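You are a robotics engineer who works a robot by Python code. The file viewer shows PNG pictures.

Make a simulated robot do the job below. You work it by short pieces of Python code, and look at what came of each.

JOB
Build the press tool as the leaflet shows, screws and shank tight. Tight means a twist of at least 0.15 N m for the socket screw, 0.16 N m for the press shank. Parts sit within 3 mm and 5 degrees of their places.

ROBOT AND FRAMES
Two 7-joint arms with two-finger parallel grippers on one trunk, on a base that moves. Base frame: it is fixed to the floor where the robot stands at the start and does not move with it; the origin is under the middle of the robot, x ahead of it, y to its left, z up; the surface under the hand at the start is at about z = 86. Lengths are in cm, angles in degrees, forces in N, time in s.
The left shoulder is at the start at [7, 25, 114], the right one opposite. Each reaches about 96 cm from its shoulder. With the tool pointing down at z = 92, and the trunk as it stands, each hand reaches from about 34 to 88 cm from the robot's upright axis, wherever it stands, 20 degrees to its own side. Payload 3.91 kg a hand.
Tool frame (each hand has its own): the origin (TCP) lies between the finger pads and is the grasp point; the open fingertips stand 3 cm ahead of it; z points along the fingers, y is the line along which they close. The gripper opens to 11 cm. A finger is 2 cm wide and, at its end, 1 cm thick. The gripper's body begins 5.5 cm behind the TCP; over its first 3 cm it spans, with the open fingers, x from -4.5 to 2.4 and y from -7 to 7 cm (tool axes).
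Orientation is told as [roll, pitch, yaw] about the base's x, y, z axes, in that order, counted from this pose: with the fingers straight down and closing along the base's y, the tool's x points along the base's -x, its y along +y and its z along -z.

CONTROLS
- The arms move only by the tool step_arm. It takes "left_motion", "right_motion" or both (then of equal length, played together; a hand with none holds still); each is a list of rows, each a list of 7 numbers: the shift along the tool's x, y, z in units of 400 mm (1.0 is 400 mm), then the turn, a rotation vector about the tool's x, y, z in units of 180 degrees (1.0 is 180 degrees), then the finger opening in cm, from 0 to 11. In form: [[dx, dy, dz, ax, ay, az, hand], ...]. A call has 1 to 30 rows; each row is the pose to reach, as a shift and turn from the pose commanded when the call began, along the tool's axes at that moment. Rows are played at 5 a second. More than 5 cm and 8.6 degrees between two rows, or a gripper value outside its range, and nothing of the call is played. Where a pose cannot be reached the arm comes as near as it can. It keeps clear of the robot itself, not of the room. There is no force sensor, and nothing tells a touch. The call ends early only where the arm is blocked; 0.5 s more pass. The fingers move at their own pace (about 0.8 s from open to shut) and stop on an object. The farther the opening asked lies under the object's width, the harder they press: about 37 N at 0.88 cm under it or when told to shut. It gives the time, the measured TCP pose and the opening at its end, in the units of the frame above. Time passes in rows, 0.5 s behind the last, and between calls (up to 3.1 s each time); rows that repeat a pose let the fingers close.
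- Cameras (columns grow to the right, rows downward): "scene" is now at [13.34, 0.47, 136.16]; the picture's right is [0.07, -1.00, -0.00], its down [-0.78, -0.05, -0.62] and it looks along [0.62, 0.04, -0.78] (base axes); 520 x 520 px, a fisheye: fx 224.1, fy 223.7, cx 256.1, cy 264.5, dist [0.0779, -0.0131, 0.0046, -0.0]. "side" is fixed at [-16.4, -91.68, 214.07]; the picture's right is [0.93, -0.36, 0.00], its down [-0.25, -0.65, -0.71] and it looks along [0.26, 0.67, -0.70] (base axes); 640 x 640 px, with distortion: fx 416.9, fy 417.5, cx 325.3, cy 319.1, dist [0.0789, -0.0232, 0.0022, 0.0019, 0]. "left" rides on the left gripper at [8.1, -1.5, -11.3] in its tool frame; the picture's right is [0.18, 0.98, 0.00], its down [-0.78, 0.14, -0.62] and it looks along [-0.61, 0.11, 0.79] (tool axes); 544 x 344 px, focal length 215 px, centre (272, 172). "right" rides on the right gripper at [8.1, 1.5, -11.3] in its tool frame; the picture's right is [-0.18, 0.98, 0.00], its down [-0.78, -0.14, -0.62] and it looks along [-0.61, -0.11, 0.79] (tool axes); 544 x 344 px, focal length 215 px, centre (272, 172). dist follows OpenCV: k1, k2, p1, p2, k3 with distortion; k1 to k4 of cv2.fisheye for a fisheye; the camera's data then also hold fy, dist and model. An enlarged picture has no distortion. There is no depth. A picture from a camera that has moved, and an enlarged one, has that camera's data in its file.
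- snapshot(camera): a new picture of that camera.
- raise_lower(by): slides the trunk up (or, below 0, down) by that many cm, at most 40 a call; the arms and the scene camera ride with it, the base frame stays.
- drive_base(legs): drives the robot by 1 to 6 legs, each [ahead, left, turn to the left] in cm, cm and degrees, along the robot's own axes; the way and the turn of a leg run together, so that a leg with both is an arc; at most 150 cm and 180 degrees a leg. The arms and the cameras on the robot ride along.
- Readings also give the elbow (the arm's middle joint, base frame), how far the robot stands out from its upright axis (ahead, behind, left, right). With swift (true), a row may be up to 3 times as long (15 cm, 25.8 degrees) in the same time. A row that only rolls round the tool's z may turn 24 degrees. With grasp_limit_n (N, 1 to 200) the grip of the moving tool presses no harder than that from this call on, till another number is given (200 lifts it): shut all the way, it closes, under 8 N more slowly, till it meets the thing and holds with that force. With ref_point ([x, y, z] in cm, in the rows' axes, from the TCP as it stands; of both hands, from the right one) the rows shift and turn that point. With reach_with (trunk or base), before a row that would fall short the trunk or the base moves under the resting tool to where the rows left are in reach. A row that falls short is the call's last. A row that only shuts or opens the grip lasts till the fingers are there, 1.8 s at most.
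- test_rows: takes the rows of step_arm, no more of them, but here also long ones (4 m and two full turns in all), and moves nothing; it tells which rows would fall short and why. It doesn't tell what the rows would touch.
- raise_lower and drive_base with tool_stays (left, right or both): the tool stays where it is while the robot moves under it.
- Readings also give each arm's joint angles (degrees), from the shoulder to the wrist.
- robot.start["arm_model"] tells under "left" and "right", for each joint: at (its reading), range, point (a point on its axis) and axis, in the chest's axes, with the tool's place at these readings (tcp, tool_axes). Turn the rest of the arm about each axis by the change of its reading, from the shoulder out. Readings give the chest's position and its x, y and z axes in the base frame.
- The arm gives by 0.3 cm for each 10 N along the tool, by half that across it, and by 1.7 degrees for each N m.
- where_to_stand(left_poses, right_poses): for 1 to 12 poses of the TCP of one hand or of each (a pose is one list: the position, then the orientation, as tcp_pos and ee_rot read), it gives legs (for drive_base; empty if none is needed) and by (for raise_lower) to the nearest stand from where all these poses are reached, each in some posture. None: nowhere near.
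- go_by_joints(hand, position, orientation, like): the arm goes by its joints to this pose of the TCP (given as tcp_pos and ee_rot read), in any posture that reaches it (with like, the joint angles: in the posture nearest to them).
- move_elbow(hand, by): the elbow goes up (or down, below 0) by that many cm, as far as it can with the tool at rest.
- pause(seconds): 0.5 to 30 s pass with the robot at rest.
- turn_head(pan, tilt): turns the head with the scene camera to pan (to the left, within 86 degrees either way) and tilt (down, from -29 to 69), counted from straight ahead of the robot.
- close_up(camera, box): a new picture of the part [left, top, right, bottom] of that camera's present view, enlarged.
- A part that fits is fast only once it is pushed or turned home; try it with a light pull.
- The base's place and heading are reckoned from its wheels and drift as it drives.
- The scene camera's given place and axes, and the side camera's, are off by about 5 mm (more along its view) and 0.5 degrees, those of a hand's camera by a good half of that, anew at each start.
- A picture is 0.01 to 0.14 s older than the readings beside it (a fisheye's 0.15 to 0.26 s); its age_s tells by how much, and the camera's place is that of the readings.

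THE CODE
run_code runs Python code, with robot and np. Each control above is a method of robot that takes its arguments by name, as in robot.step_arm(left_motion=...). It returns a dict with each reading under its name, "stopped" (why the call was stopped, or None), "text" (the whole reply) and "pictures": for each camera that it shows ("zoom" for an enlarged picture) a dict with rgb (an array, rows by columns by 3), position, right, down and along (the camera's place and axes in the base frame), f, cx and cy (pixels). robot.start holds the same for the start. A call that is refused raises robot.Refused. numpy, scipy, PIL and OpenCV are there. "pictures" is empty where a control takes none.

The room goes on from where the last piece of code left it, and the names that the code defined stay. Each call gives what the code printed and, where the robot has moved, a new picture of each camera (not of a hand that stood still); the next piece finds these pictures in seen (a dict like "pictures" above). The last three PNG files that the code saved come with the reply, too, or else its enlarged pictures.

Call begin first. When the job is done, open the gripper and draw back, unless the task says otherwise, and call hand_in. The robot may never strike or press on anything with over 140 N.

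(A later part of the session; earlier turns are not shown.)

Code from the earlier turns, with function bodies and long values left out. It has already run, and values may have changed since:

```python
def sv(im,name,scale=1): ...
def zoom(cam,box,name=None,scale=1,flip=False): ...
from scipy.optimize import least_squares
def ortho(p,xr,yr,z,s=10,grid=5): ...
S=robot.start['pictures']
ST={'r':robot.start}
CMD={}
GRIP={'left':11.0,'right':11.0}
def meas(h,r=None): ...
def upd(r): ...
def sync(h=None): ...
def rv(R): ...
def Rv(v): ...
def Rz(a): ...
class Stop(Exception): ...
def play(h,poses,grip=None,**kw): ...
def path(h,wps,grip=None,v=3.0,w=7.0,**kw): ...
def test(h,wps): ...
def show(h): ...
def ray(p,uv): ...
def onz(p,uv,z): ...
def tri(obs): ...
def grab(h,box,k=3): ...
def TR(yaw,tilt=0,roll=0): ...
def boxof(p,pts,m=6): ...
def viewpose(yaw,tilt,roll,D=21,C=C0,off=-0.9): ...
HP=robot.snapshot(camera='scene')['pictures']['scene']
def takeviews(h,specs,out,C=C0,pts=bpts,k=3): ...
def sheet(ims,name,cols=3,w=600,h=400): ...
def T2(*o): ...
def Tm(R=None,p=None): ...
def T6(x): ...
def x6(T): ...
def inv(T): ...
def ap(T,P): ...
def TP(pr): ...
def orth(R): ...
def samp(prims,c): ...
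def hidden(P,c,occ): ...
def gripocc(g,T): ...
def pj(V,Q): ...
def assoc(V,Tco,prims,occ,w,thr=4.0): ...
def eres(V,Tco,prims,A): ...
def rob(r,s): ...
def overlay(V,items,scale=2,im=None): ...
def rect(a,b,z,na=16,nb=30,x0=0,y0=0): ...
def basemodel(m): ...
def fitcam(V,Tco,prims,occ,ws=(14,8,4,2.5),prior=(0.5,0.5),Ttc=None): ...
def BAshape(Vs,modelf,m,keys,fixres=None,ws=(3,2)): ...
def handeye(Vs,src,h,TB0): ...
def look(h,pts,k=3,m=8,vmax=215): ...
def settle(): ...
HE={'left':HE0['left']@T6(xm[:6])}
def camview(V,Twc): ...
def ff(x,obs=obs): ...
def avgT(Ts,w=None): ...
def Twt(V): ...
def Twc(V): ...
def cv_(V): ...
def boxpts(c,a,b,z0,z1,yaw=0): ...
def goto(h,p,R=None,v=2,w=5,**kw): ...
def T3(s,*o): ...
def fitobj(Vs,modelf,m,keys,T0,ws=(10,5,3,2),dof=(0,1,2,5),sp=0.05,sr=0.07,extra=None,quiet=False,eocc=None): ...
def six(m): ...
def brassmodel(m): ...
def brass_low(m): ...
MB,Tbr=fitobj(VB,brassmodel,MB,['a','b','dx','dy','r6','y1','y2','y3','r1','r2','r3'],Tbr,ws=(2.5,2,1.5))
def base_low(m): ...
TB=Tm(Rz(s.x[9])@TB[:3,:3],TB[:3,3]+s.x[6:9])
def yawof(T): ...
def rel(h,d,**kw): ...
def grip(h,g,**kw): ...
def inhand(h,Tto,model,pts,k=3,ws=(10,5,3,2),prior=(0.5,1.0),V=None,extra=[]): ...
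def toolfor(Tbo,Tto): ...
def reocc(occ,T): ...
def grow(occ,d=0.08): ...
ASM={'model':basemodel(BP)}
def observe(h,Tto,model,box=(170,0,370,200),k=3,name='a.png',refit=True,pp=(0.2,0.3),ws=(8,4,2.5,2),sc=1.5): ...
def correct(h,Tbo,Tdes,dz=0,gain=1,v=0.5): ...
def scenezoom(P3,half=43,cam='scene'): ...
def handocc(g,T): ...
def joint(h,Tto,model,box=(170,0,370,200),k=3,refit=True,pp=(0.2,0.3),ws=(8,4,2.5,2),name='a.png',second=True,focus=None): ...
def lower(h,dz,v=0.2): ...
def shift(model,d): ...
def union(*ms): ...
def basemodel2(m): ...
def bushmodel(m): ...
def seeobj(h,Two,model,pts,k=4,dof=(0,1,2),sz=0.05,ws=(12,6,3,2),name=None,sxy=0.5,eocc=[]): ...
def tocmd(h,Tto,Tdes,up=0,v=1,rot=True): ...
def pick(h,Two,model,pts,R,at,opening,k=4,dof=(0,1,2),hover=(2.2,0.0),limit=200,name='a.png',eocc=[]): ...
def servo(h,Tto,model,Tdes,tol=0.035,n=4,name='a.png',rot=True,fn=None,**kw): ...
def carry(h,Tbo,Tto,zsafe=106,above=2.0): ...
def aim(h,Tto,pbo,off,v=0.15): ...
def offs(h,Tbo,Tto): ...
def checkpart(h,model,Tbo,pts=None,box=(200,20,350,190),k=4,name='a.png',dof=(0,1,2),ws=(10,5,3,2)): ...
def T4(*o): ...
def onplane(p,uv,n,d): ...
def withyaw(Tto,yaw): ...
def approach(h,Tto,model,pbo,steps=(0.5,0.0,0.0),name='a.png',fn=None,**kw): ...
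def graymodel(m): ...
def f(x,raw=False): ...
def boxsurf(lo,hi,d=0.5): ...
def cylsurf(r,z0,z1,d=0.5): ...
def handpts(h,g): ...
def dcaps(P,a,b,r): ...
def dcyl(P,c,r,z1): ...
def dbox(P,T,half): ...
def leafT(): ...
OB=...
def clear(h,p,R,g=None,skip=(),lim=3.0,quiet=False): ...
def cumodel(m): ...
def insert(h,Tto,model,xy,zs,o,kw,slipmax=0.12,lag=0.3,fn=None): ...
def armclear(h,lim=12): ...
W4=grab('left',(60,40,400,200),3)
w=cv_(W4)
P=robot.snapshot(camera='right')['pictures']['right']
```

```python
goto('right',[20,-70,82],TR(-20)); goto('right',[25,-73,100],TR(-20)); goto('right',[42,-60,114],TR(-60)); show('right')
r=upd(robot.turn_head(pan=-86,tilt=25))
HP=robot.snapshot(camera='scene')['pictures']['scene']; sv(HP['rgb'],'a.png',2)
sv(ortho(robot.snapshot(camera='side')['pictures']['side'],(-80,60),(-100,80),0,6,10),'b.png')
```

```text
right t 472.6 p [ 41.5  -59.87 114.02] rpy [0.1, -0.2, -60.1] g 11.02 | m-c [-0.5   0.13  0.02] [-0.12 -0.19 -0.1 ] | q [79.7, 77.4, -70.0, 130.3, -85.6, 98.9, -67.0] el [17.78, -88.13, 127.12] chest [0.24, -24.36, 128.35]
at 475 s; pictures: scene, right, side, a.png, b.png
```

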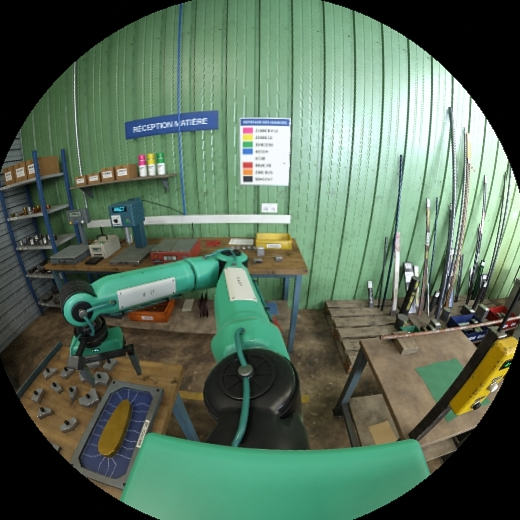

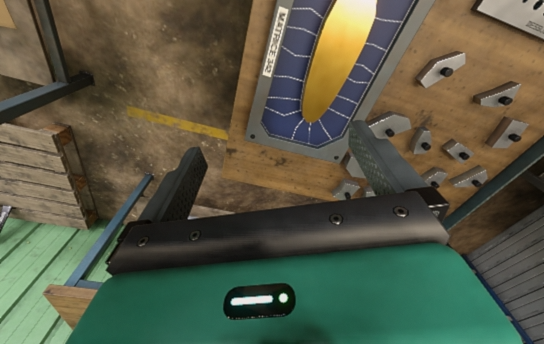

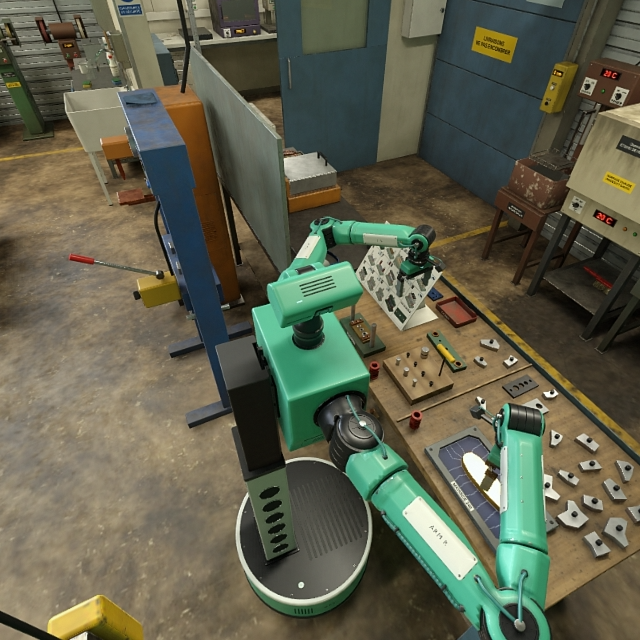

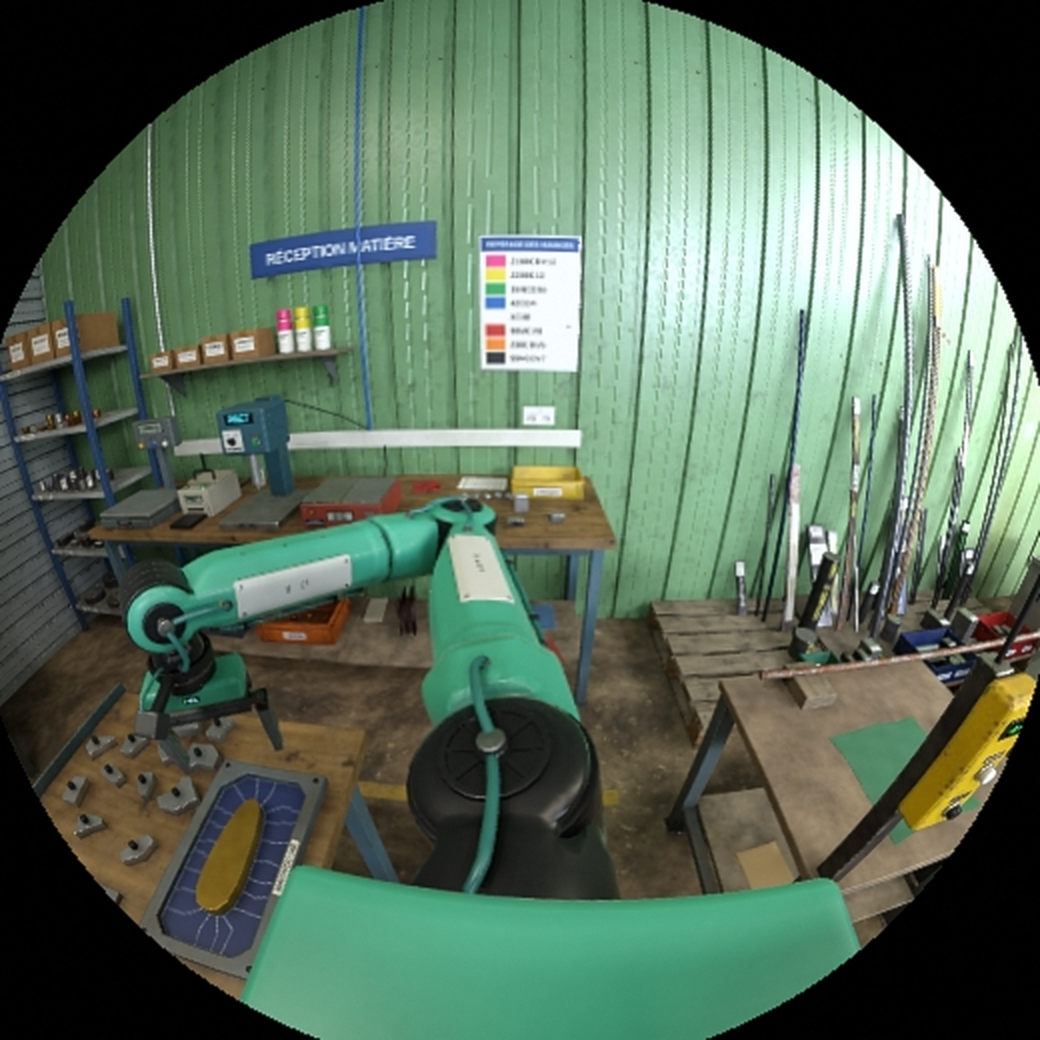

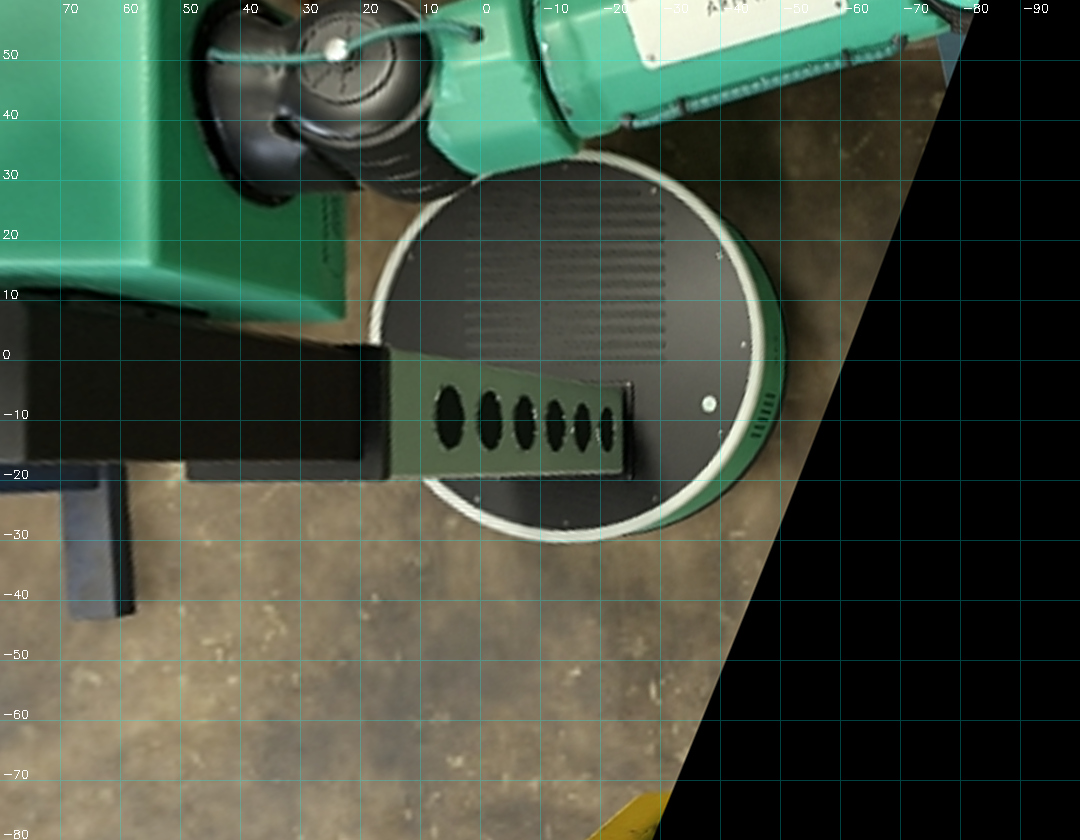

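```python
PS=robot.snapshot(camera='side')['pictures']['side']
print(tri([(HP,(1012/2,675/2)),(PS,(100,597))]),tri([(HP,(915/2,828/2)),(PS,(138,634))]))
print('table corner',onz(HP,(719/2,682/2),80),onz(HP,(800/2,875/2),80),'leg',onz(HP,(675/2,828/2),0))
upd(robot.turn_head(pan=25,tilt=52))
AM=robot.start['arm_model']
def fk(h,q):
    m=AM[h]; T=np.eye(4); pts=[]
    for i in range(7):
        pts.append(ap(T,m['point'][i])); a=np.array(m['axis'][i]); a=a/np.linalg.norm(a); R=Rv(a*(q[i]-m['at'][i])); p=np.array(m['point'][i]); T=T@Tm(R,p-R@p)
    return T@Tm(orth(np.array(m['tool_axes']).T),m['tcp']),np.array(pts)
def chestT(r=None):
    r=r or ST['r']; return Tm(orth(np.array(r['chest axes']).T),r['chest position'])
for h in('left','right'):
    T,pts=fk(h,ST['r'][h+'_joint angles']); print(ap(chestT(),T[:3,3]),meas(h)[0],ap(chestT(),pts[3]),ST['r'][h+'_elbow'])
def ik(h,Tc,p,R,q0,elbow=None,we=0.05):
    m=AM[h]; rg=np.array(m['range']); Tg_=inv(Tc)@Tm(R,p)
    def f(q):
        T,pts=fk(h,q); o=np.r_[T[:3,3]-Tg_[:3,3],rv(T[:3,:3]@Tg_[:3,:3].T)*0.3]
        return np.r_[o,(ap(Tc,pts[3])-elbow)*we] if elbow is not None else np.r_[o,(q-q0)*0.001]
    s=least_squares(f,np.clip(q0,rg[:,0]+1,rg[:,1]-1),bounds=(rg[:,0],rg[:,1]),max_nfev=60); T,pts=fk(h,s.x)
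    return s.x,np.linalg.norm(s.fun[:6]),ap(Tc,pts)
def limbclear(pts,names=('leaflet',)):
    o=[]
    for a,b,rad in((pts[1],pts[3],6.5),(pts[3],pts[5],5.5)):
        P=a+np.outer(np.linspace(0,1,60),b-a); o.append(min(OB[n](P).min() for n in names)-rad)
    return min(o)
Pb=np.array([83.0,28.8,87.0])
res=[]
for hd in(-30,-45,-60,-75):
  for y0 in(-10,0,10):
    for zc in(135,143,149):
      for tilt in(0,15):
        Tc_=Tm(Rz(hd),[7,y0,zc]); R=TR(98,-tilt); p=Pb-R@[0,0,2.2]; Sh=ap(Tc_,[6.53,25.06,0]); Wr=p-19*R[:,2]; d=np.linalg.norm(Wr-Sh)
        if d>75.5: continue
        u=(Wr-Sh)/d; al=(40.04**2-37.05**2+d*d)/(2*d); rr=np.sqrt(40.04**2-al**2); up=np.array([0,0,1.])-u*u[2]; up/=np.linalg.norm(up); lf=np.cross(up,u)
        cl=[round(limbclear([0,Sh,0,Sh+al*u+rr*(np.cos(a)*up+np.sin(a)*lf),0,Wr]),1) for a in np.radians([40,20,0,-20])]
        res.append((max(cl),hd,y0,zc,tilt,round(d,1),cl))
for r_ in sorted(res,reverse=True)[:25]: print(r_[1:6],np.array(r_[6]))
```

```text
(array([-45.485, -58.503, 127.828]), array([0.362, 0.362])) (array([-47.663, -57.707,  99.768]), array([0.897, 0.897]))
table corner [ -38.198 -110.644   80.   ] [-39.894 -61.731  80.   ] leg [ -46.912 -115.646    0.   ]
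[ 54.515   4.873 118.286] [ 55.06   4.91 118.14] [ 31.278  32.348 128.254] [31.12, 32.65, 128.02]
[ 41.174 -59.997 114.192] [ 41.55 -59.88 114.  ] [ 17.445 -87.881 127.204] [17.78, -88.13, 127.12]
(-75, 10, 143, 15, np.float64(63.4)) [1.5 2.8 3.4 3.5]
(-60, 10, 143, 15, np.float64(63.1)) [2.  3.  3.4 3.3]
(-60, 10, 149, 15, np.float64(66.7)) [2.  2.9 3.3 3.1]
(-60, 10, 143, 0, np.float64(62.9)) [1.6 2.7 3.3 3.3]
(-60, 10, 135, 15, np.float64(59.0)) [1.7 2.8 3.3 3.1]
(-75, 10, 149, 15, np.float64(67.0)) [1.5 2.7 3.2 3.3]
(-75, 10, 143, 0, np.float64(63.8)) [1.  2.3 3.1 3.3]
(-75, 10, 135, 15, np.float64(59.3)) [1.1 2.5 3.2 3.3]
(-60, 10, 149, 0, np.float64(66.4)) [1.6 2.7 3.2 3.2]
(-75, 10, 149, 0, np.float64(67.2)) [1.1 2.3 3.  3.2]
(-75, 10, 135, 0, np.float64(59.8)) [0.6 2.1 2.9 3.2]
(-60, 10, 135, 0, np.float64(58.9)) [1.2 2.5 3.1 3.1]
(-60, 0, 143, 15, np.float64(64.9)) [0.9 2.2 2.9 3.1]
(-60, 0, 135, 15, np.float64(60.9)) [0.5 2.  2.8 3. ]
(-75, 0, 143, 15, np.float64(66.2)) [0.3 1.7 2.6 3. ]
(-75, 0, 135, 15, np.float64(62.3)) [-0.2  1.5  2.5  3. ]
(-60, 0, 149, 15, np.float64(68.4)) [0.9 2.1 2.7 2.9]
(-60, 0, 143, 0, np.float64(65.5)) [0.5 1.8 2.6 2.9]
(-45, 10, 143, 15, np.float64(65.0)) [1.8 2.6 2.8 2.4]
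(-45, 10, 143, 0, np.float64(64.2)) [1.6 2.5 2.8 2.6]
(-60, 0, 135, 0, np.float64(61.7)) [0.  1.6 2.5 2.8]
(-45, 10, 149, 0, np.float64(67.7)) [1.5 2.4 2.7 2.5]
(-45, 10, 135, 15, np.float64(61.0)) [1.6 2.5 2.7 2.2]
(-45, 10, 135, 0, np.float64(60.3)) [1.2 2.3 2.7 2.5]
(-60, 0, 149, 0, np.float64(68.9)) [0.6 1.7 2.4 2.7]
at 477 s; pictures: scene, side
```

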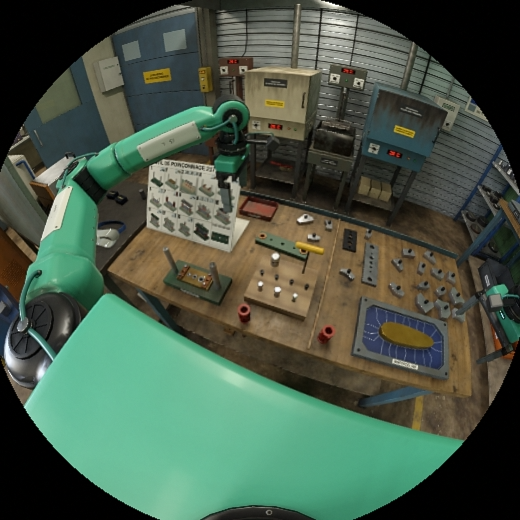

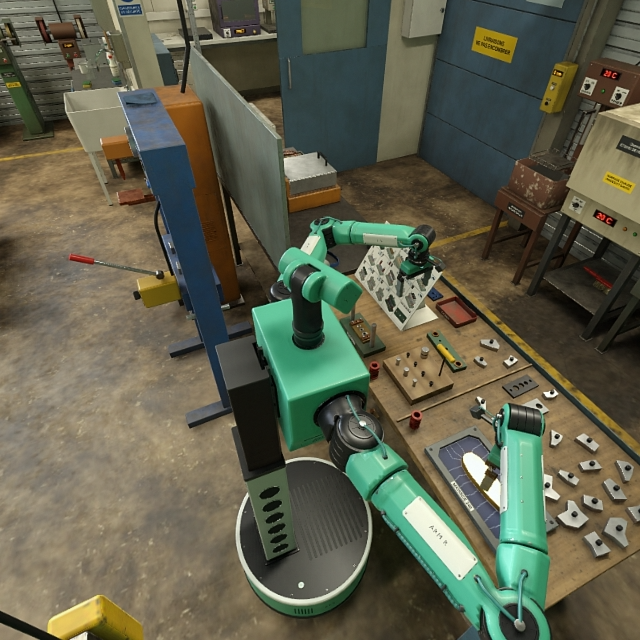

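```python
Pq=P  # right-hand picture from under the bench
sheet([ortho(p_,(25,70),(-40,50),z,6,10) for z in (20,26,32) for p_ in (Pq,S['scene'])],'a.png',2,540,275)
L1=grab('left',(30,80,270,220),3); sv(L1['rgb'],'b.png',1.5)
goto('left',[62,8,122],TR(20)); settle(); show('left')
L2=grab('left',(230,20,544,200),3); sv(L2['rgb'],'c.png',1.5)
for hd,y0,zc in((-55,8,143),(-60,8,140),(-50,8,143)):
  for sw in (10,-10):
    Tc_=Tm(Rz(hd),[4.5,y0,zc]); R=TR(98); p=Pb-R@[0,0,2.2]; Sh=ap(Tc_,[6.53,25.06,0]); Wr=p-19*R[:,2]; d=np.linalg.norm(Wr-Sh)
    u=(Wr-Sh)/d; al=(40.04**2-37.05**2+d*d)/(2*d); rr=np.sqrt(40.04**2-al**2); up=np.array([0,0,1.])-u*u[2]; up/=np.linalg.norm(up); lf=np.cross(up,u); a=np.radians(sw)
    E=Sh+al*u+rr*(np.cos(a)*up+np.sin(a)*lf)
    q,e,pts=ik('left',Tc_,p,R,np.array([90,70,-140,60,-30,40,-60.]),E); print(hd,y0,zc,sw,q.round(0),round(e,2),pts[3],E,round(limbclear(pts),1))
```

```text
left t 481.3 p [ 62.17   7.83 122.1 ] rpy [0.1, 0.1, 20.4] g 10.95 | m-c [ 0.17 -0.17  0.1 ] [0.06 0.13 0.4 ] | q [97.1, 50.0, -80.5, 90.9, -85.2, 104.9, -118.0] el [33.74, 30.11, 131.77] chest [0.39, -24.33, 128.01]
-55 8 143 10 [  79.   81. -147.   70.  -52.   29.  -61.] 0.02 [ 64.856  34.133 140.03 ] [ 66.977  28.929 141.606] 1.7
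-55 8 143 -10 [  79.   81. -147.   69.  -52.   29.  -61.] 0.05 [ 64.877  34.083 140.011] [ 68.474  22.038 141.606] 1.7
-60 8 140 10 [-62. 101. -19.  74. -23.  23. -80.] 0.0 [ 67.077  28.536 141.652] [ 67.07   28.533 141.649] 2.3
-60 8 140 -10 [-66. 104. -19.  74. -12.  22. -88.] 0.04 [ 67.671  26.736 141.917] [ 68.959  21.27  141.649] 2.4
-50 8 143 10 [  81.   75. -147.   68.  -54.   30.  -58.] 0.02 [ 64.366  35.267 139.533] [ 66.547  29.43  141.391] 1.5
-50 8 143 -10 [  81.   75. -147.   68.  -54.   30.  -58.] 0.05 [ 64.384  35.223 139.515] [ 67.75   22.593 141.391] 1.5
at 481 s; pictures: scene, left, side, a.png, b.png, c.png
```

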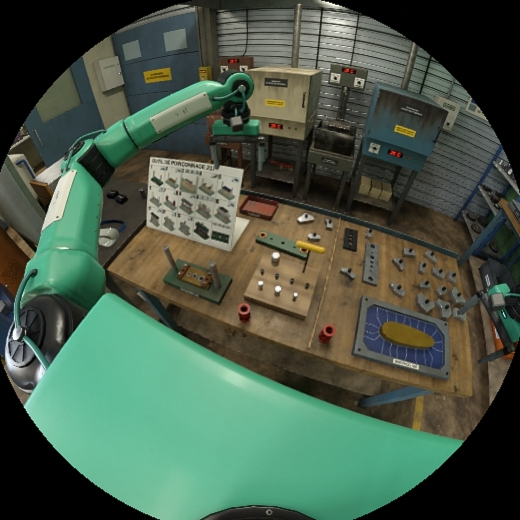

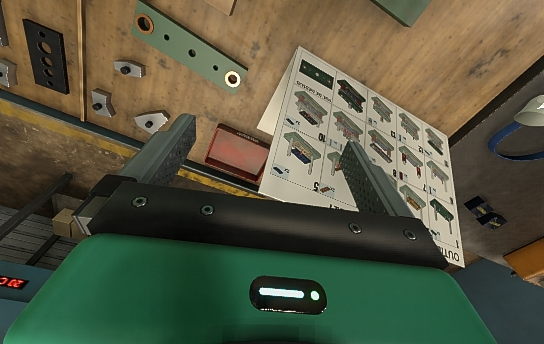

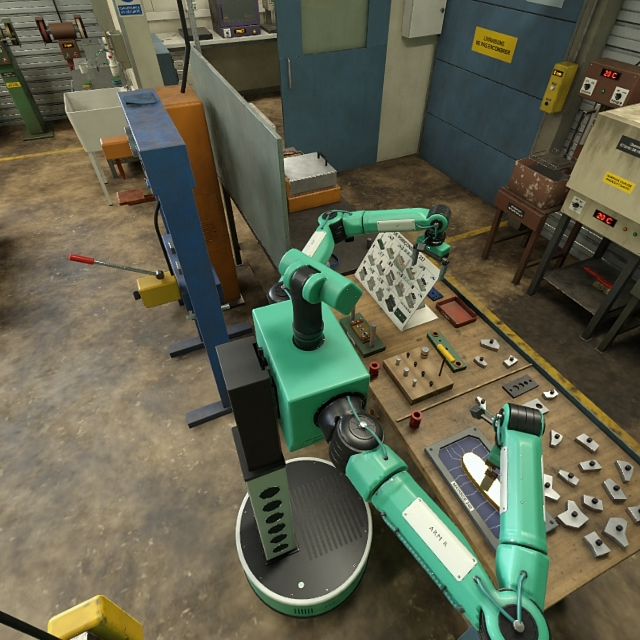

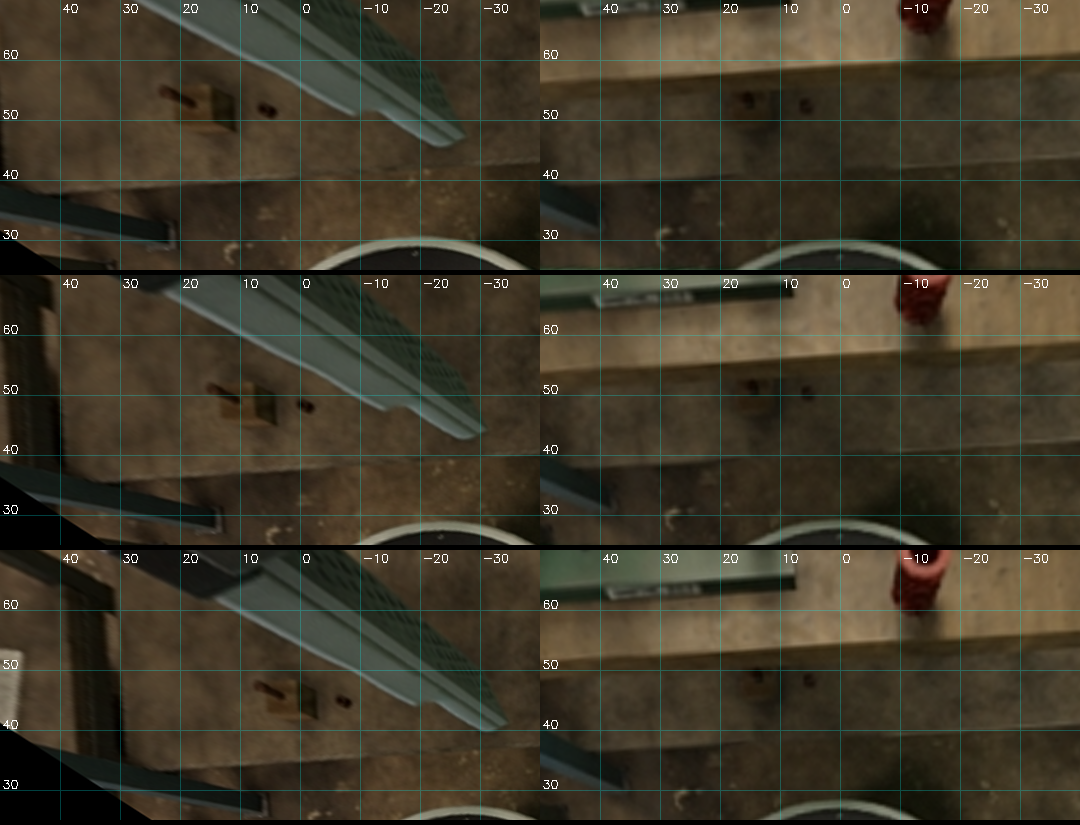

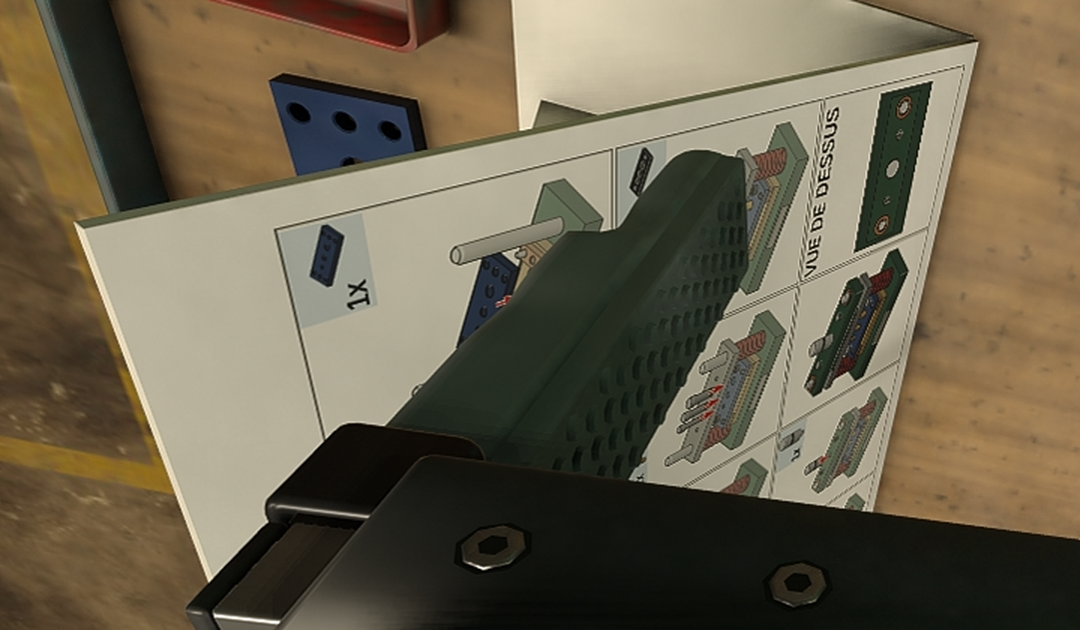

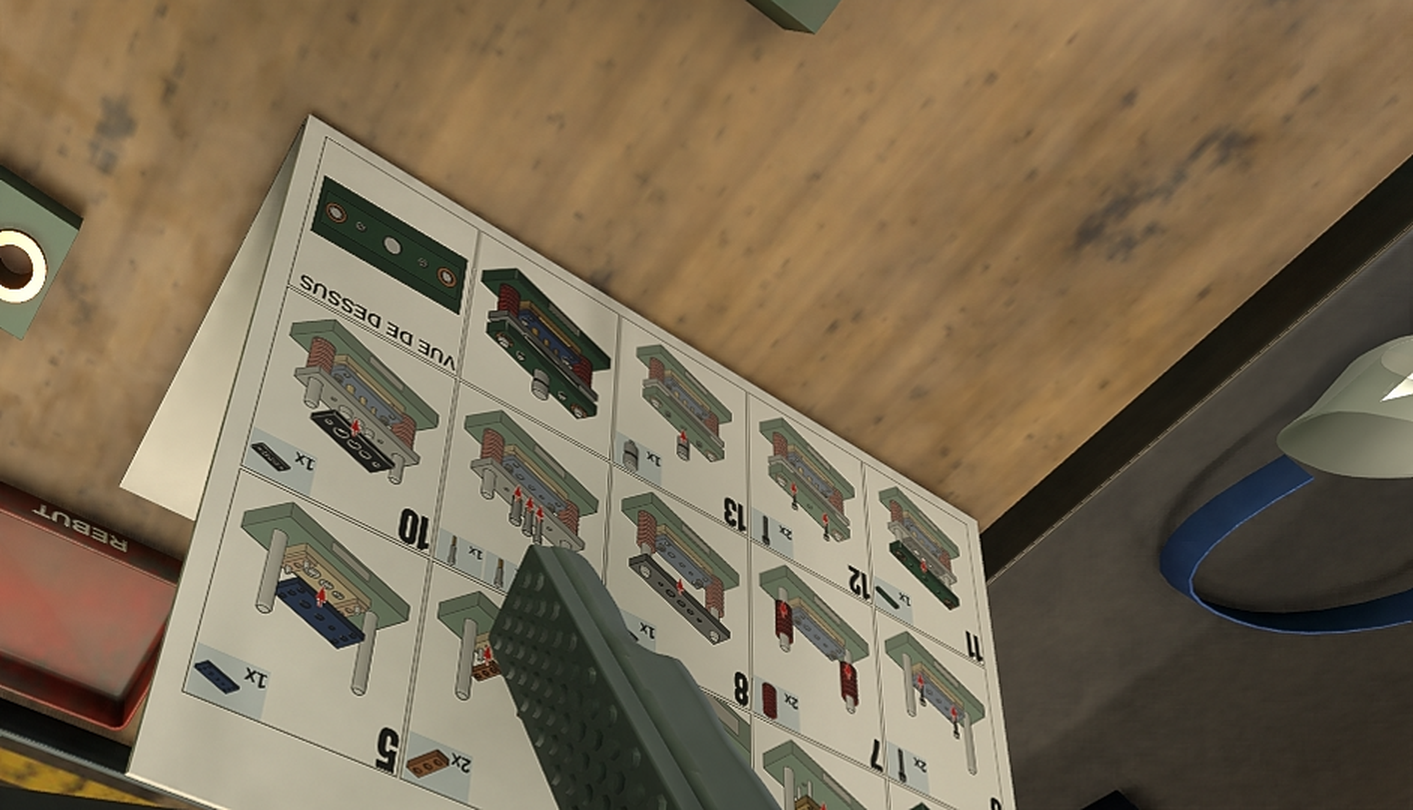

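```python
TRc,e=T3(1.5,(L1,76,222),(L2,127,776)); print('top back corner',TRc,e)
BRc,e=T3(1.5,(L1,979,41),(L2,310,114)); print('bottom',BRc,e,'BL',onz(cv_(L2),(978/1.5,519/1.5),BRc[2]))
print('blue corners',[onz(cv_(L1),np.array(uv)/1.5,87.0) for uv in((269,82),(407,108))])
def leafT():
    a=BRc; b=BRc+Rz(3.5)@[0,42,0]; c=TRc; y=(b-a)/np.linalg.norm(b-a); z=c-a; z-=y*(z@y); L=np.linalg.norm(z); z/=L
    return Tm(np.c_[np.cross(y,z),y,z],(a+b)/2+z*L/2),(0.2,21.1,L/2)
LT=leafT(); OB['leaflet']=lambda P:dbox(P,*LT)
OB['tray']=lambda P:dbox(P,Tm(Rz(3.5),[85.3,12.1,87.3]),(5.6,7.6,1.3))
res=[]
for h,hds,ys in(('left',(-45,-60),(0,8)),('right',(30,45,60),(-25,-15))):
 for hd in hds:
  for y0 in ys:
    for zc in(128,136,144,149):
      for tilt in(0,15,30):
        Tc_=Tm(Rz(hd),[9,y0,zc]); R=TR(98,-tilt); p=Pb+[0,-1.0*(tilt>0),0]-R@[0,0,2.2]; Sh=ap(Tc_,AM[h]['point'][1]); Wr=p-19*R[:,2]; d=np.linalg.norm(Wr-Sh)
        if d>75.5: continue
        u=(Wr-Sh)/d; al=(40.04**2-37.05**2+d*d)/(2*d); rr=np.sqrt(40.04**2-al**2); up=np.array([0,0,1.])-u*u[2]; up/=np.linalg.norm(up); lf=np.cross(up,u)
        sws=np.array([25,35]) if h=='left' else np.array([-25,-40,-60,-80])
        cl=[round(limbclear([0,Sh,0,Sh+al*u+rr*(np.cos(a)*up+np.sin(a)*lf),0,Wr]),1) for a in np.radians(sws)]
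        res.append((max(cl),h,hd,y0,zc,tilt,round(float(d),1),cl))
for hh in('left','right'):
    for r_ in [r_ for r_ in sorted(res,reverse=True) if r_[1]==hh][:10]: print(r_[1:7],np.array(r_[7]))
```

```text
top back corner [ 73.209  12.278 112.288] [0.02 0.02]
bottom [57.888 11.235 86.298] [0.008 0.008] BL [55.104 53.329 86.298]
blue corners [array([86.482, 23.528, 87.   ]), array([80.88 , 22.671, 87.   ])]
('left', -60, 8, 144, 15, 62.2) [3.2 2.7]
('left', -60, 8, 149, 15, 65.3) [3.1 2.7]
('left', -45, 8, 144, 15, 63.9) [3.  2.6]
('left', -60, 8, 144, 30, 63.7) [3.  2.6]
('left', -60, 8, 136, 15, 57.9) [3.  2.5]
('left', -60, 8, 136, 30, 59.2) [2.9 2.4]
('left', -45, 8, 149, 15, 66.9) [2.8 2.5]
('left', -45, 8, 136, 15, 59.7) [2.8 2.4]
('left', -60, 8, 149, 30, 66.8) [2.8 2.4]
('left', -60, 8, 149, 0, 65.3) [2.8 2.3]
('right', 60, -15, 128, 30, 67.9) [1.2 2.  2.9 3.5]
('right', 60, -15, 136, 30, 71.0) [0.9 1.5 2.  2.4]
('right', 60, -25, 128, 30, 74.1) [0.1 0.9 1.7 2.4]
('right', 45, -15, 128, 30, 73.5) [-0.4  0.4  1.3  2. ]
('right', 60, -15, 128, 15, 69.8) [0.7 0.7 0.6 0.5]
('right', 60, -15, 144, 30, 74.8) [-0.1  0.2  0.5  0.6]
('right', 60, -15, 136, 15, 72.5) [ 0.6  0.6  0.1 -0.4]
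('right', 60, -15, 128, 0, 73.3) [-0.7 -0.7 -1.3 -2.7]
at 481 s; pictures: none, as the robot has not moved
```

```python
TB0=TB.copy(); ST['drift']=np.eye(4)   # maps the present frame into the survey frame
OB['pillarR']=lambda P:dcyl(P,ap(TB0,[0,-8.4,0]),1.0,TB0[2,3]+12.35); OB['pillarL']=lambda P:dcyl(P,ap(TB0,[0,8.4,0]),0.9,TB0[2,3]+12.35); OB['base']=lambda P:dbox(P,TB0@Tm(p=[0,0,-1.25]),(5,11,1.25))
OB['partition']=lambda P:dbox(P,Tm(Rz(3.5),[18.8,121.5,120]),(1,67.5,36))
def ob(o,P): return OB[o](ap(ST['drift'],P))
def clear(h,p,R,g=None,skip=(),lim=3.0,quiet=False):
    H=handpts(h,GRIP[h] if g is None else g); out=[]
    for nm,Pt in H.items():
        W=ap(Tm(R,p),Pt)
        for o in OB:
            if o not in skip:
                d=ob(o,W).min()
                if d<lim: out.append((round(float(d),2),nm,o))
    out.sort()
    if not quiet: print('clear',out[:6])
    return out[0][0] if out else lim
def armclear(h,lim=12):
    r=ST['r']; el=np.array(r[h+'_elbow']); p,R=meas(h); wr=p-19*R[:,2]; sh=ap(chestT(),AM[h]['point'][1]); out=[]
    for nm,a,b,rad in(('upper',sh,el,7),('fore',el,wr,5.5)):
        P=a+np.outer(np.linspace(0,1,60),b-a)
        for o in OB:
            d=ob(o,P).min()-rad
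            if d<lim: out.append((round(float(d),1),nm,o))
    out.sort(); print('arm clear',out[:4]); return out[0][0] if out else lim
def drive(legs,**kw):
    r=upd(robot.drive_base(legs=legs,**kw)); sync(); print('robot',r['robot x, y, heading'],'L',r['left_tcp_pos'],r['left_elbow'],'R',r['right_tcp_pos'],r['right_elbow'])
    if r.get('stopped'): raise Stop(r['text'])
def drive_world(x,y,turn=0):
    X,Y,Hd=ST['r']['robot x, y, heading']; d=Rz(-Hd)@[x-X,y-Y,0]; drive([[float(d[0]),float(d[1]),0]]+([[0,0,turn]] if turn else []))
goto('right',[60,-42,114],TR(-60))
upd(robot.raise_lower(by=18)); sync(); show('left'); show('right')
drive([[0,0,-30]]); drive_world(0,8); armclear('left'); drive([[0,0,-30]]); upd(robot.turn_head(pan=72,tilt=50))
```

```text
left t 488.0 p [ 62.27   7.92 139.99] rpy [0.0, 0.1, 20.4] g 10.95 | m-c [0. 0. 0.] [0. 0. 0.] | q [97.5, 50.1, -81.1, 91.1, -84.9, 104.6, -117.9] el [33.74, 30.21, 149.66] chest [0.59, -24.35, 145.96]
right t 488.0 p [ 60.04 -41.94 131.8 ] rpy [-0.1, -0.1, -60.0] g 11.02 | m-c [0. 0. 0.] [0. 0. 0.] | q [85.4, 38.3, -76.1, 99.1, -92.3, 101.4, -59.8] el [39.57, -72.35, 143.87] chest [0.59, -24.35, 145.96]
robot [0.22, -24.24, -29.4] L [70.13, -27.1, 139.97] [56.18, 6.13, 149.65] R [43.55, -69.32, 132.0] [10.58, -85.72, 143.75]
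robot [0.17, 8.94, -30.3] L [70.42, 4.77, 140.02] [57.14, 38.63, 149.72] R [43.3, -37.26, 131.82] [10.34, -52.94, 143.73]
arm clear []
robot [0.11, 8.9, -59.8] L [59.24, -29.33, 140.15] [64.4, 6.44, 149.76] R [14.97, -52.34, 131.99] [-21.71, -49.82, 143.84]
at 496 s; pictures: scene, right, left, side
```

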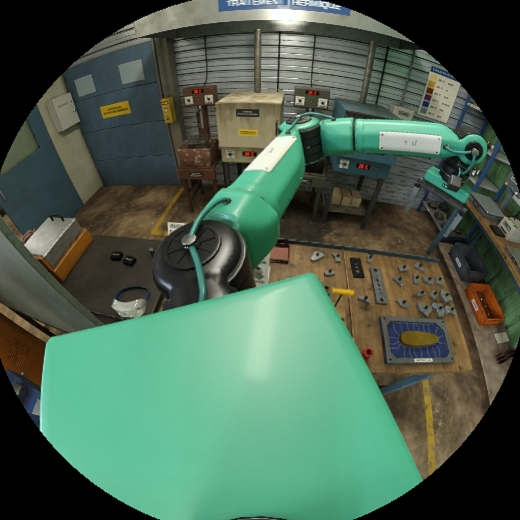

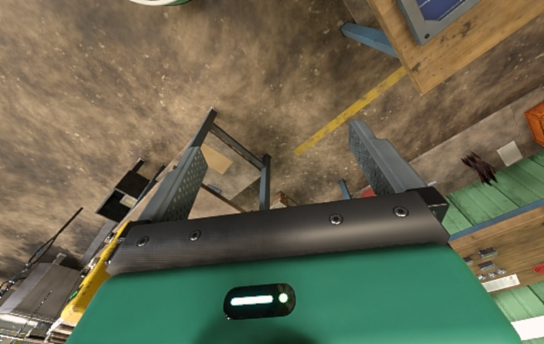

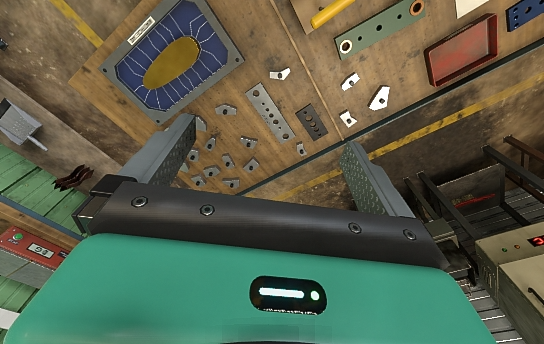

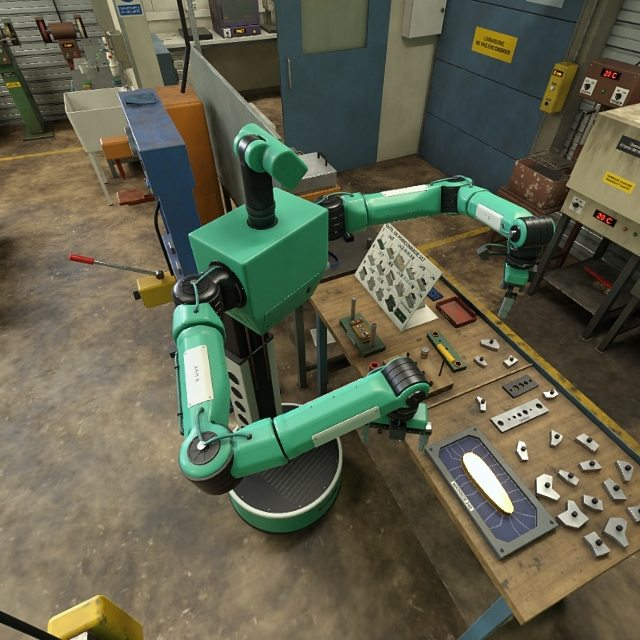

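```python
def relocate(h='left',k=3,ws=(30,16,8,4,2.5,2),name='a.png'):
    global TB
    V=look(h,ap(TB,boxpts((0,0),7,13,-2.5,3)),k,m=10); bm=ASM['model']; W=inv(Twc(V)); y=np.zeros(4)
    def un(y): return TB@Tm(Rz(y[3]),y[:3])
    for w in ws:
        T=W@un(y); A=assoc(V,T,bm[0],bm[1]+gripocc(V['g'],HE[h]@T),w)
        y=least_squares(lambda y:np.r_[rob(eres(V,W@un(y),bm[0],A),max(w/4,0.5))*A['wt'],y/[2,2,0.1,2]],y).x
    T=W@un(y); e=np.median(abs(eres(V,T,bm[0],A))); print('relocate med %.2f n %d'%(e,len(A['k'])),y)
    if name: sv(overlay(V,[(T,bm[0],bm[1]+gripocc(V['g'],HE[h]@T))],1.5),name)
    if e<0.6:
        TB=un(y); ST['drift']=TB0@inv(TB); print('TB',x6(TB),'drift',x6(ST['drift']))
    return V
def now(P): return ap(inv(ST['drift']),P)
goto('left',[62,-10,130],TR(40)); show('left')
goto('left',[58,8,120],TR(150)); settle(); show('left'); armclear('left')
V=relocate()
```

```text
left t 500.1 p [ 61.89 -10.09 129.77] rpy [0.0, -0.1, 40.0] g 10.95 | m-c [-0.11 -0.09 -0.23] [ 0.06 -0.08 -0.  ] | q [87.3, 80.2, -82.0, 116.6, -88.3, 94.9, -43.7] el [63.41, 27.09, 145.73] chest [0.57, 8.13, 145.85]
left t 505.6 p [ 57.85   8.03 120.  ] rpy [0.1, 0.0, 150.2] g 10.95 | m-c [-0.15  0.03  0.  ] [-0.09  0.05  0.2 ] | q [79.8, 109.4, -95.0, 134.5, -98.0, 77.1, 55.8] el [53.08, 44.0, 147.74] chest [0.61, 8.18, 145.75]
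arm clear []
relocate med 0.27 n 713 [-0.105  0.433  0.029  0.398]
TB [41.248 15.274 88.489  0.     0.     3.897] drift [ 0.026 -0.139 -0.029  0.     0.    -0.398]
at 506 s; pictures: scene, left, side, a.png
```

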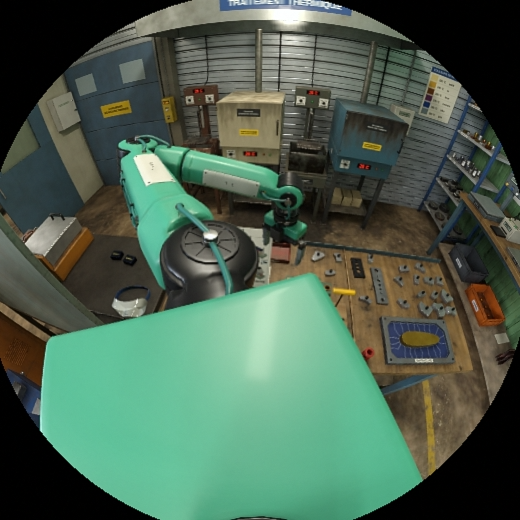

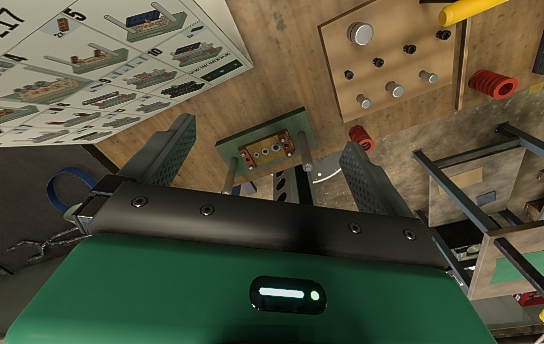

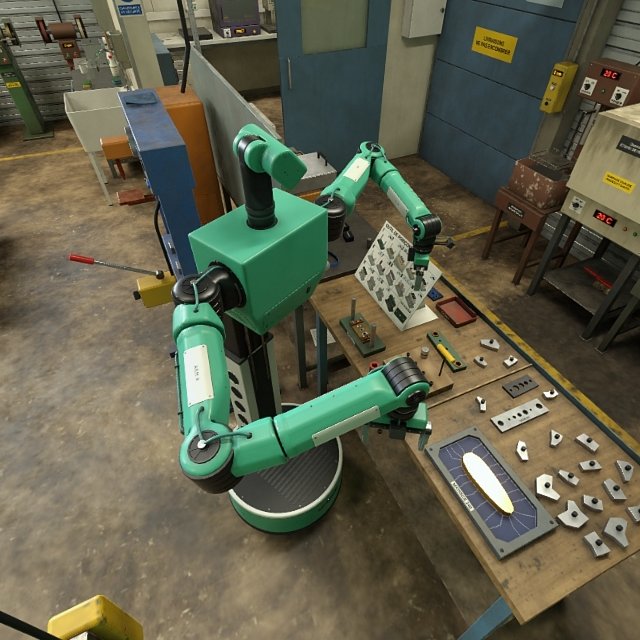

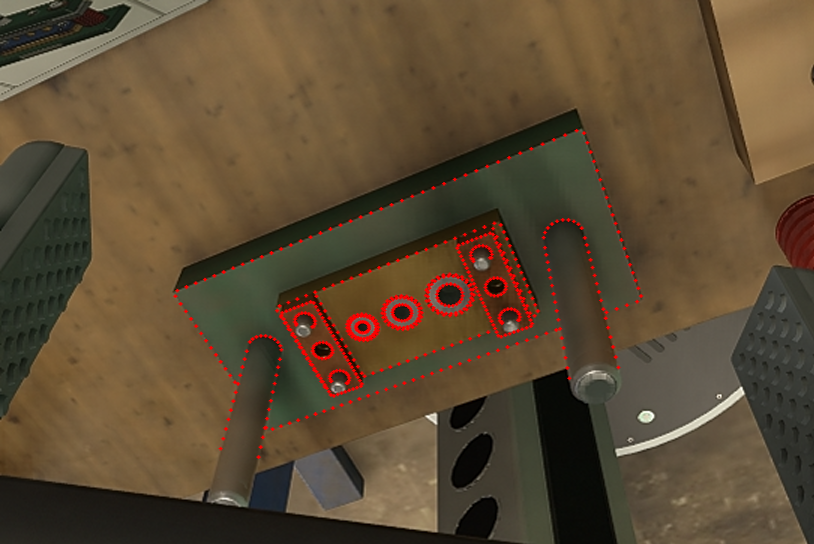

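```python
goto('left',[58,8,124],TR(110))
drive_world(8.6,8.5)
goto('left',[78,15,124],TR(98)); goto('left',[83,29,123],TR(98)); settle(); show('left'); armclear('left')
bl=boxpts(now([82.8,29,87])[:2],3.5,6.6,86,87.2,9)
B1=look('left',bl,5); sv(B1['rgb'],'a.png',1.5)
goto('left',[84,29,106],TR(98),grip=7.2); settle(); show('left'); armclear('left'); clear('left',*CMD['left'],lim=8)
B2=look('left',bl,4); sv(B2['rgb'],'b.png',1.5)
```

```text
robot [8.82, 8.05, -60.3] L [66.79, 7.48, 123.83] [60.96, 44.22, 147.8] R [23.73, -52.72, 131.92] [-13.4, -50.15, 144.29]
left t 513.4 p [ 82.8   28.78 123.18] rpy [-0.1, -0.1, 97.8] g 10.95 | m-c [-0.2  -0.22  0.18] [ 0.11 -0.09 -0.2 ] | q [81.5, 125.1, -93.0, 103.5, -87.7, 79.1, -44.3] el [52.71, 49.84, 148.98] chest [9.1, 7.85, 145.99]
arm clear []
left t 516.2 p [ 83.9   28.88 106.25] rpy [0.0, -0.1, 97.7] g 7.25 | m-c [-0.1  -0.12  0.25] [ 0.1   0.01 -0.3 ] | q [84.8, 114.8, -119.5, 93.5, -89.9, 55.6, -44.2] el [58.09, 46.29, 146.17] chest [9.09, 7.84, 145.84]
arm clear []
clear [(5.55, 'body', 'leaflet'), (6.53, 'finger', 'leaflet')]
at 516 s; pictures: scene, right, left, side, a.png, b.png
```

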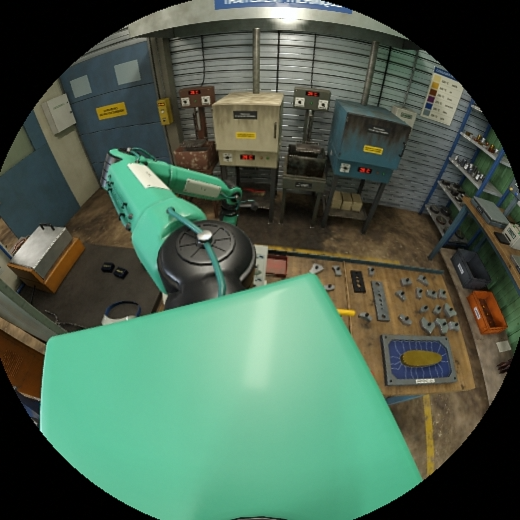

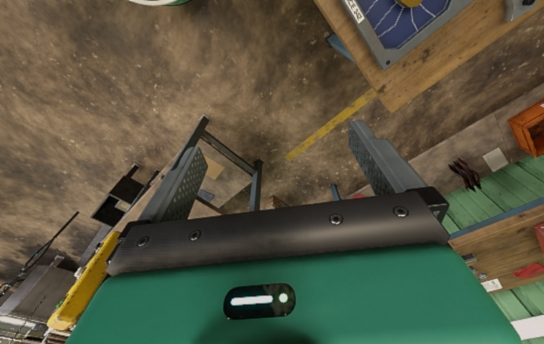

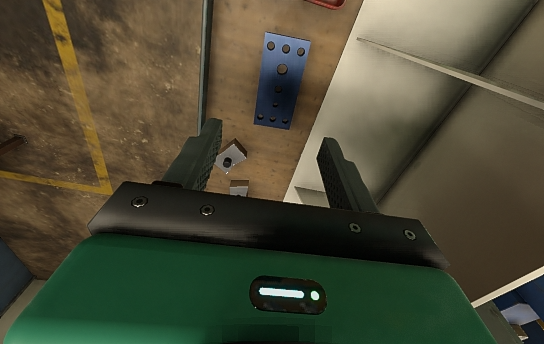

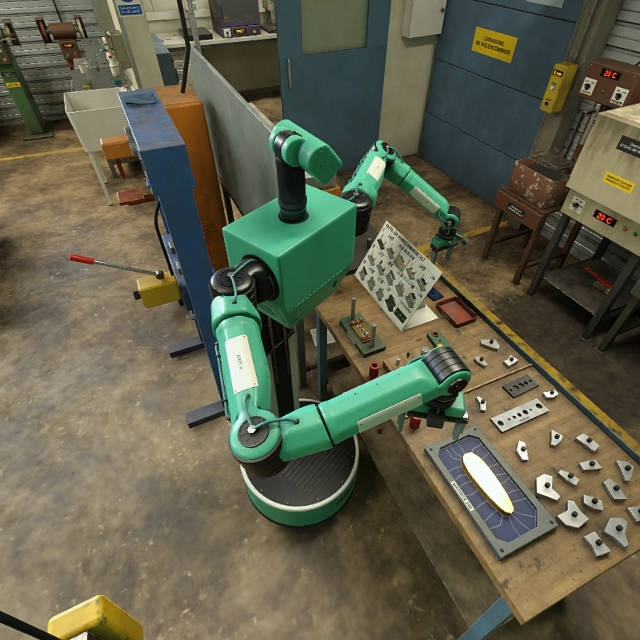

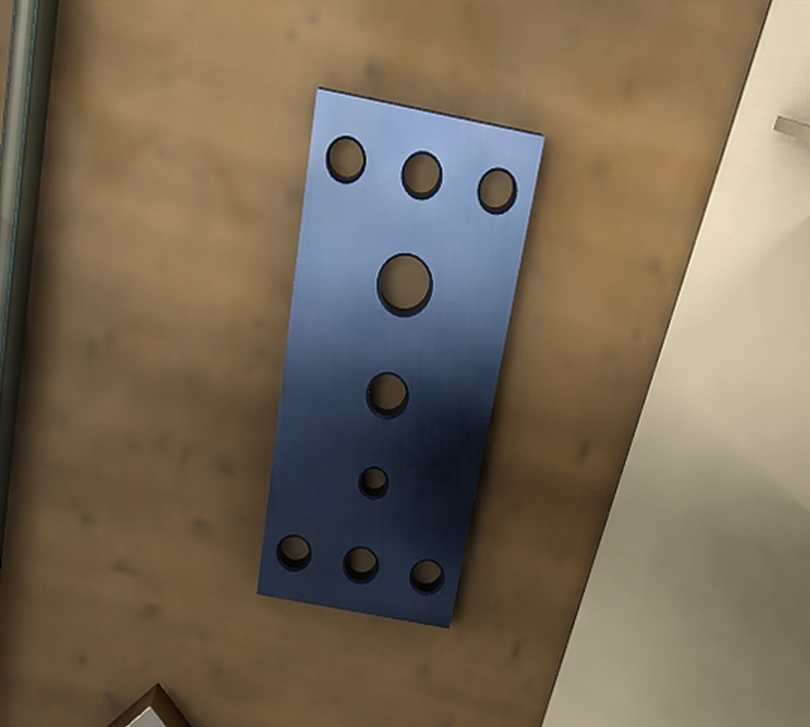

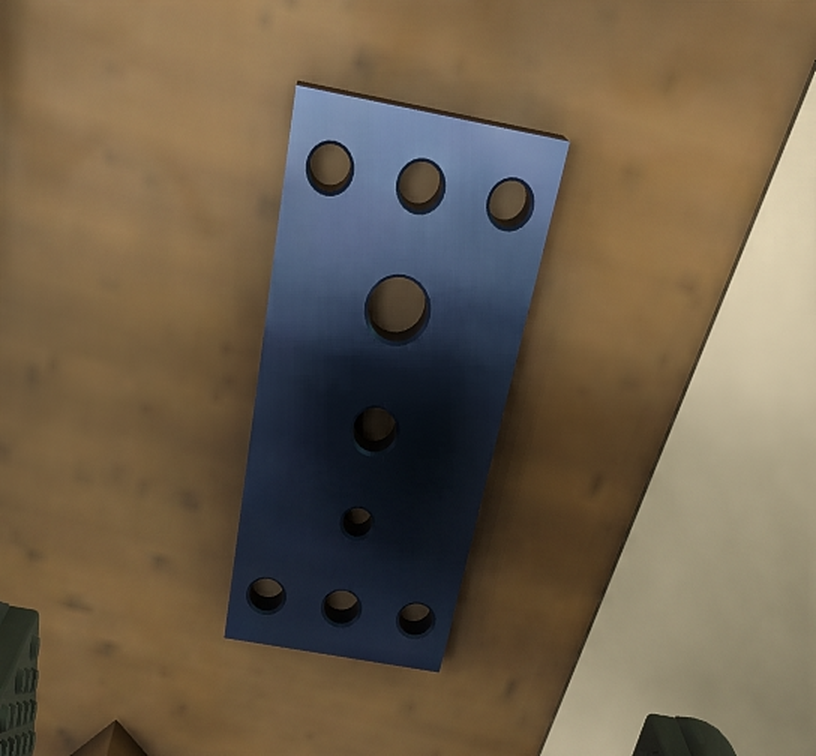

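```python
c_=[onz(cv_(B2),np.array(uv)/1.5,87.0) for uv in((296,84),(569,141),(440,672),(225,638))]; cen=np.mean(c_,0); d=c_[3]-c_[0]+c_[2]-c_[1]; yw=np.degrees(np.arctan2(d[1],d[0]))-90; print(cen,yw)
MBl=dict(MB); MBl.update(t=1.0,r1=0.72,r2=0.56,r3=0.42)
MBl,Tbl=fitobj([B1,B2],brassmodel,MBl,['r1','r2','r3','r6'],Tm(Rz(yw),cen),ws=(8,4,2.5,2)); Mbl=brassmodel(MBl)
r=upd(robot.move_elbow(hand='left',by=6)); show('left'); armclear('left')
R=TR(yawof(Tbl)+90)
goto('left',[Tbl[0,3]+1,Tbl[1,3],98],R,v=1.5); show('left'); armclear('left')
r=upd(robot.move_elbow(hand='left',by=6)); show('left'); armclear('left')
q,e,pts=ik('left',chestT(),Tbl[:3,3]+[0,0,2.2],R,np.array(ST['r']['left_joint angles'])); print(q,e,pts[3],limbclear(ap(ST['drift'],pts)))
zoom('side',[380,190,490,300],'a.png',1.5)
```

```text
[82.761 29.645 87.   ] 8.307411007541916
med 0.12 n [232, 229] pose [82.785 29.634 86.997  0.     0.     8.173] {'r1': 0.719, 'r2': 0.484, 'r3': 0.42, 'r6': 0.498}
left t 517.6 p [ 83.9   28.85 106.28] rpy [0.0, -0.1, 97.7] g 7.25 | m-c [-0.1  -0.15  0.28] [ 0.1   0.01 -0.3 ] | q [59.8, 110.2, -107.6, 93.2, -79.1, 43.8, -45.7] el [61.43, 43.03, 151.84] chest [9.06, 7.83, 146.29]
arm clear []
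left t 519.9 p [83.67 29.5  97.99] rpy [-0.3, -0.1, 98.2] g 7.25 | m-c [-0.115 -0.134 -0.01 ] [ 0.14 -0.28  0.03] | q [57.7, 100.5, -118.3, 85.5, -72.3, 31.1, -48.2] el [65.46, 39.29, 148.47] chest [9.06, 7.85, 146.29]
arm clear [(6.8, 'fore', 'leaflet')]
left t 522.9 p [83.67 29.44 98.08] rpy [-0.3, -0.1, 98.2] g 7.25 | m-c [-0.115 -0.194  0.08 ] [ 0.14 -0.28  0.03] | q [-26.9, 102.4, -52.7, 85.8, -33.0, 17.6, -72.6] el [70.13, 30.42, 151.96] chest [9.11, 7.76, 146.04]
arm clear [(6.9, 'fore', 'leaflet')]
[-18.771  86.929 -52.     75.18  -60.034  22.363 -55.881] 0.0005881734218303639 [ 68.544  34.646 142.031] 2.8233212008566113
at 523 s; pictures: scene, left, side, a.png
```

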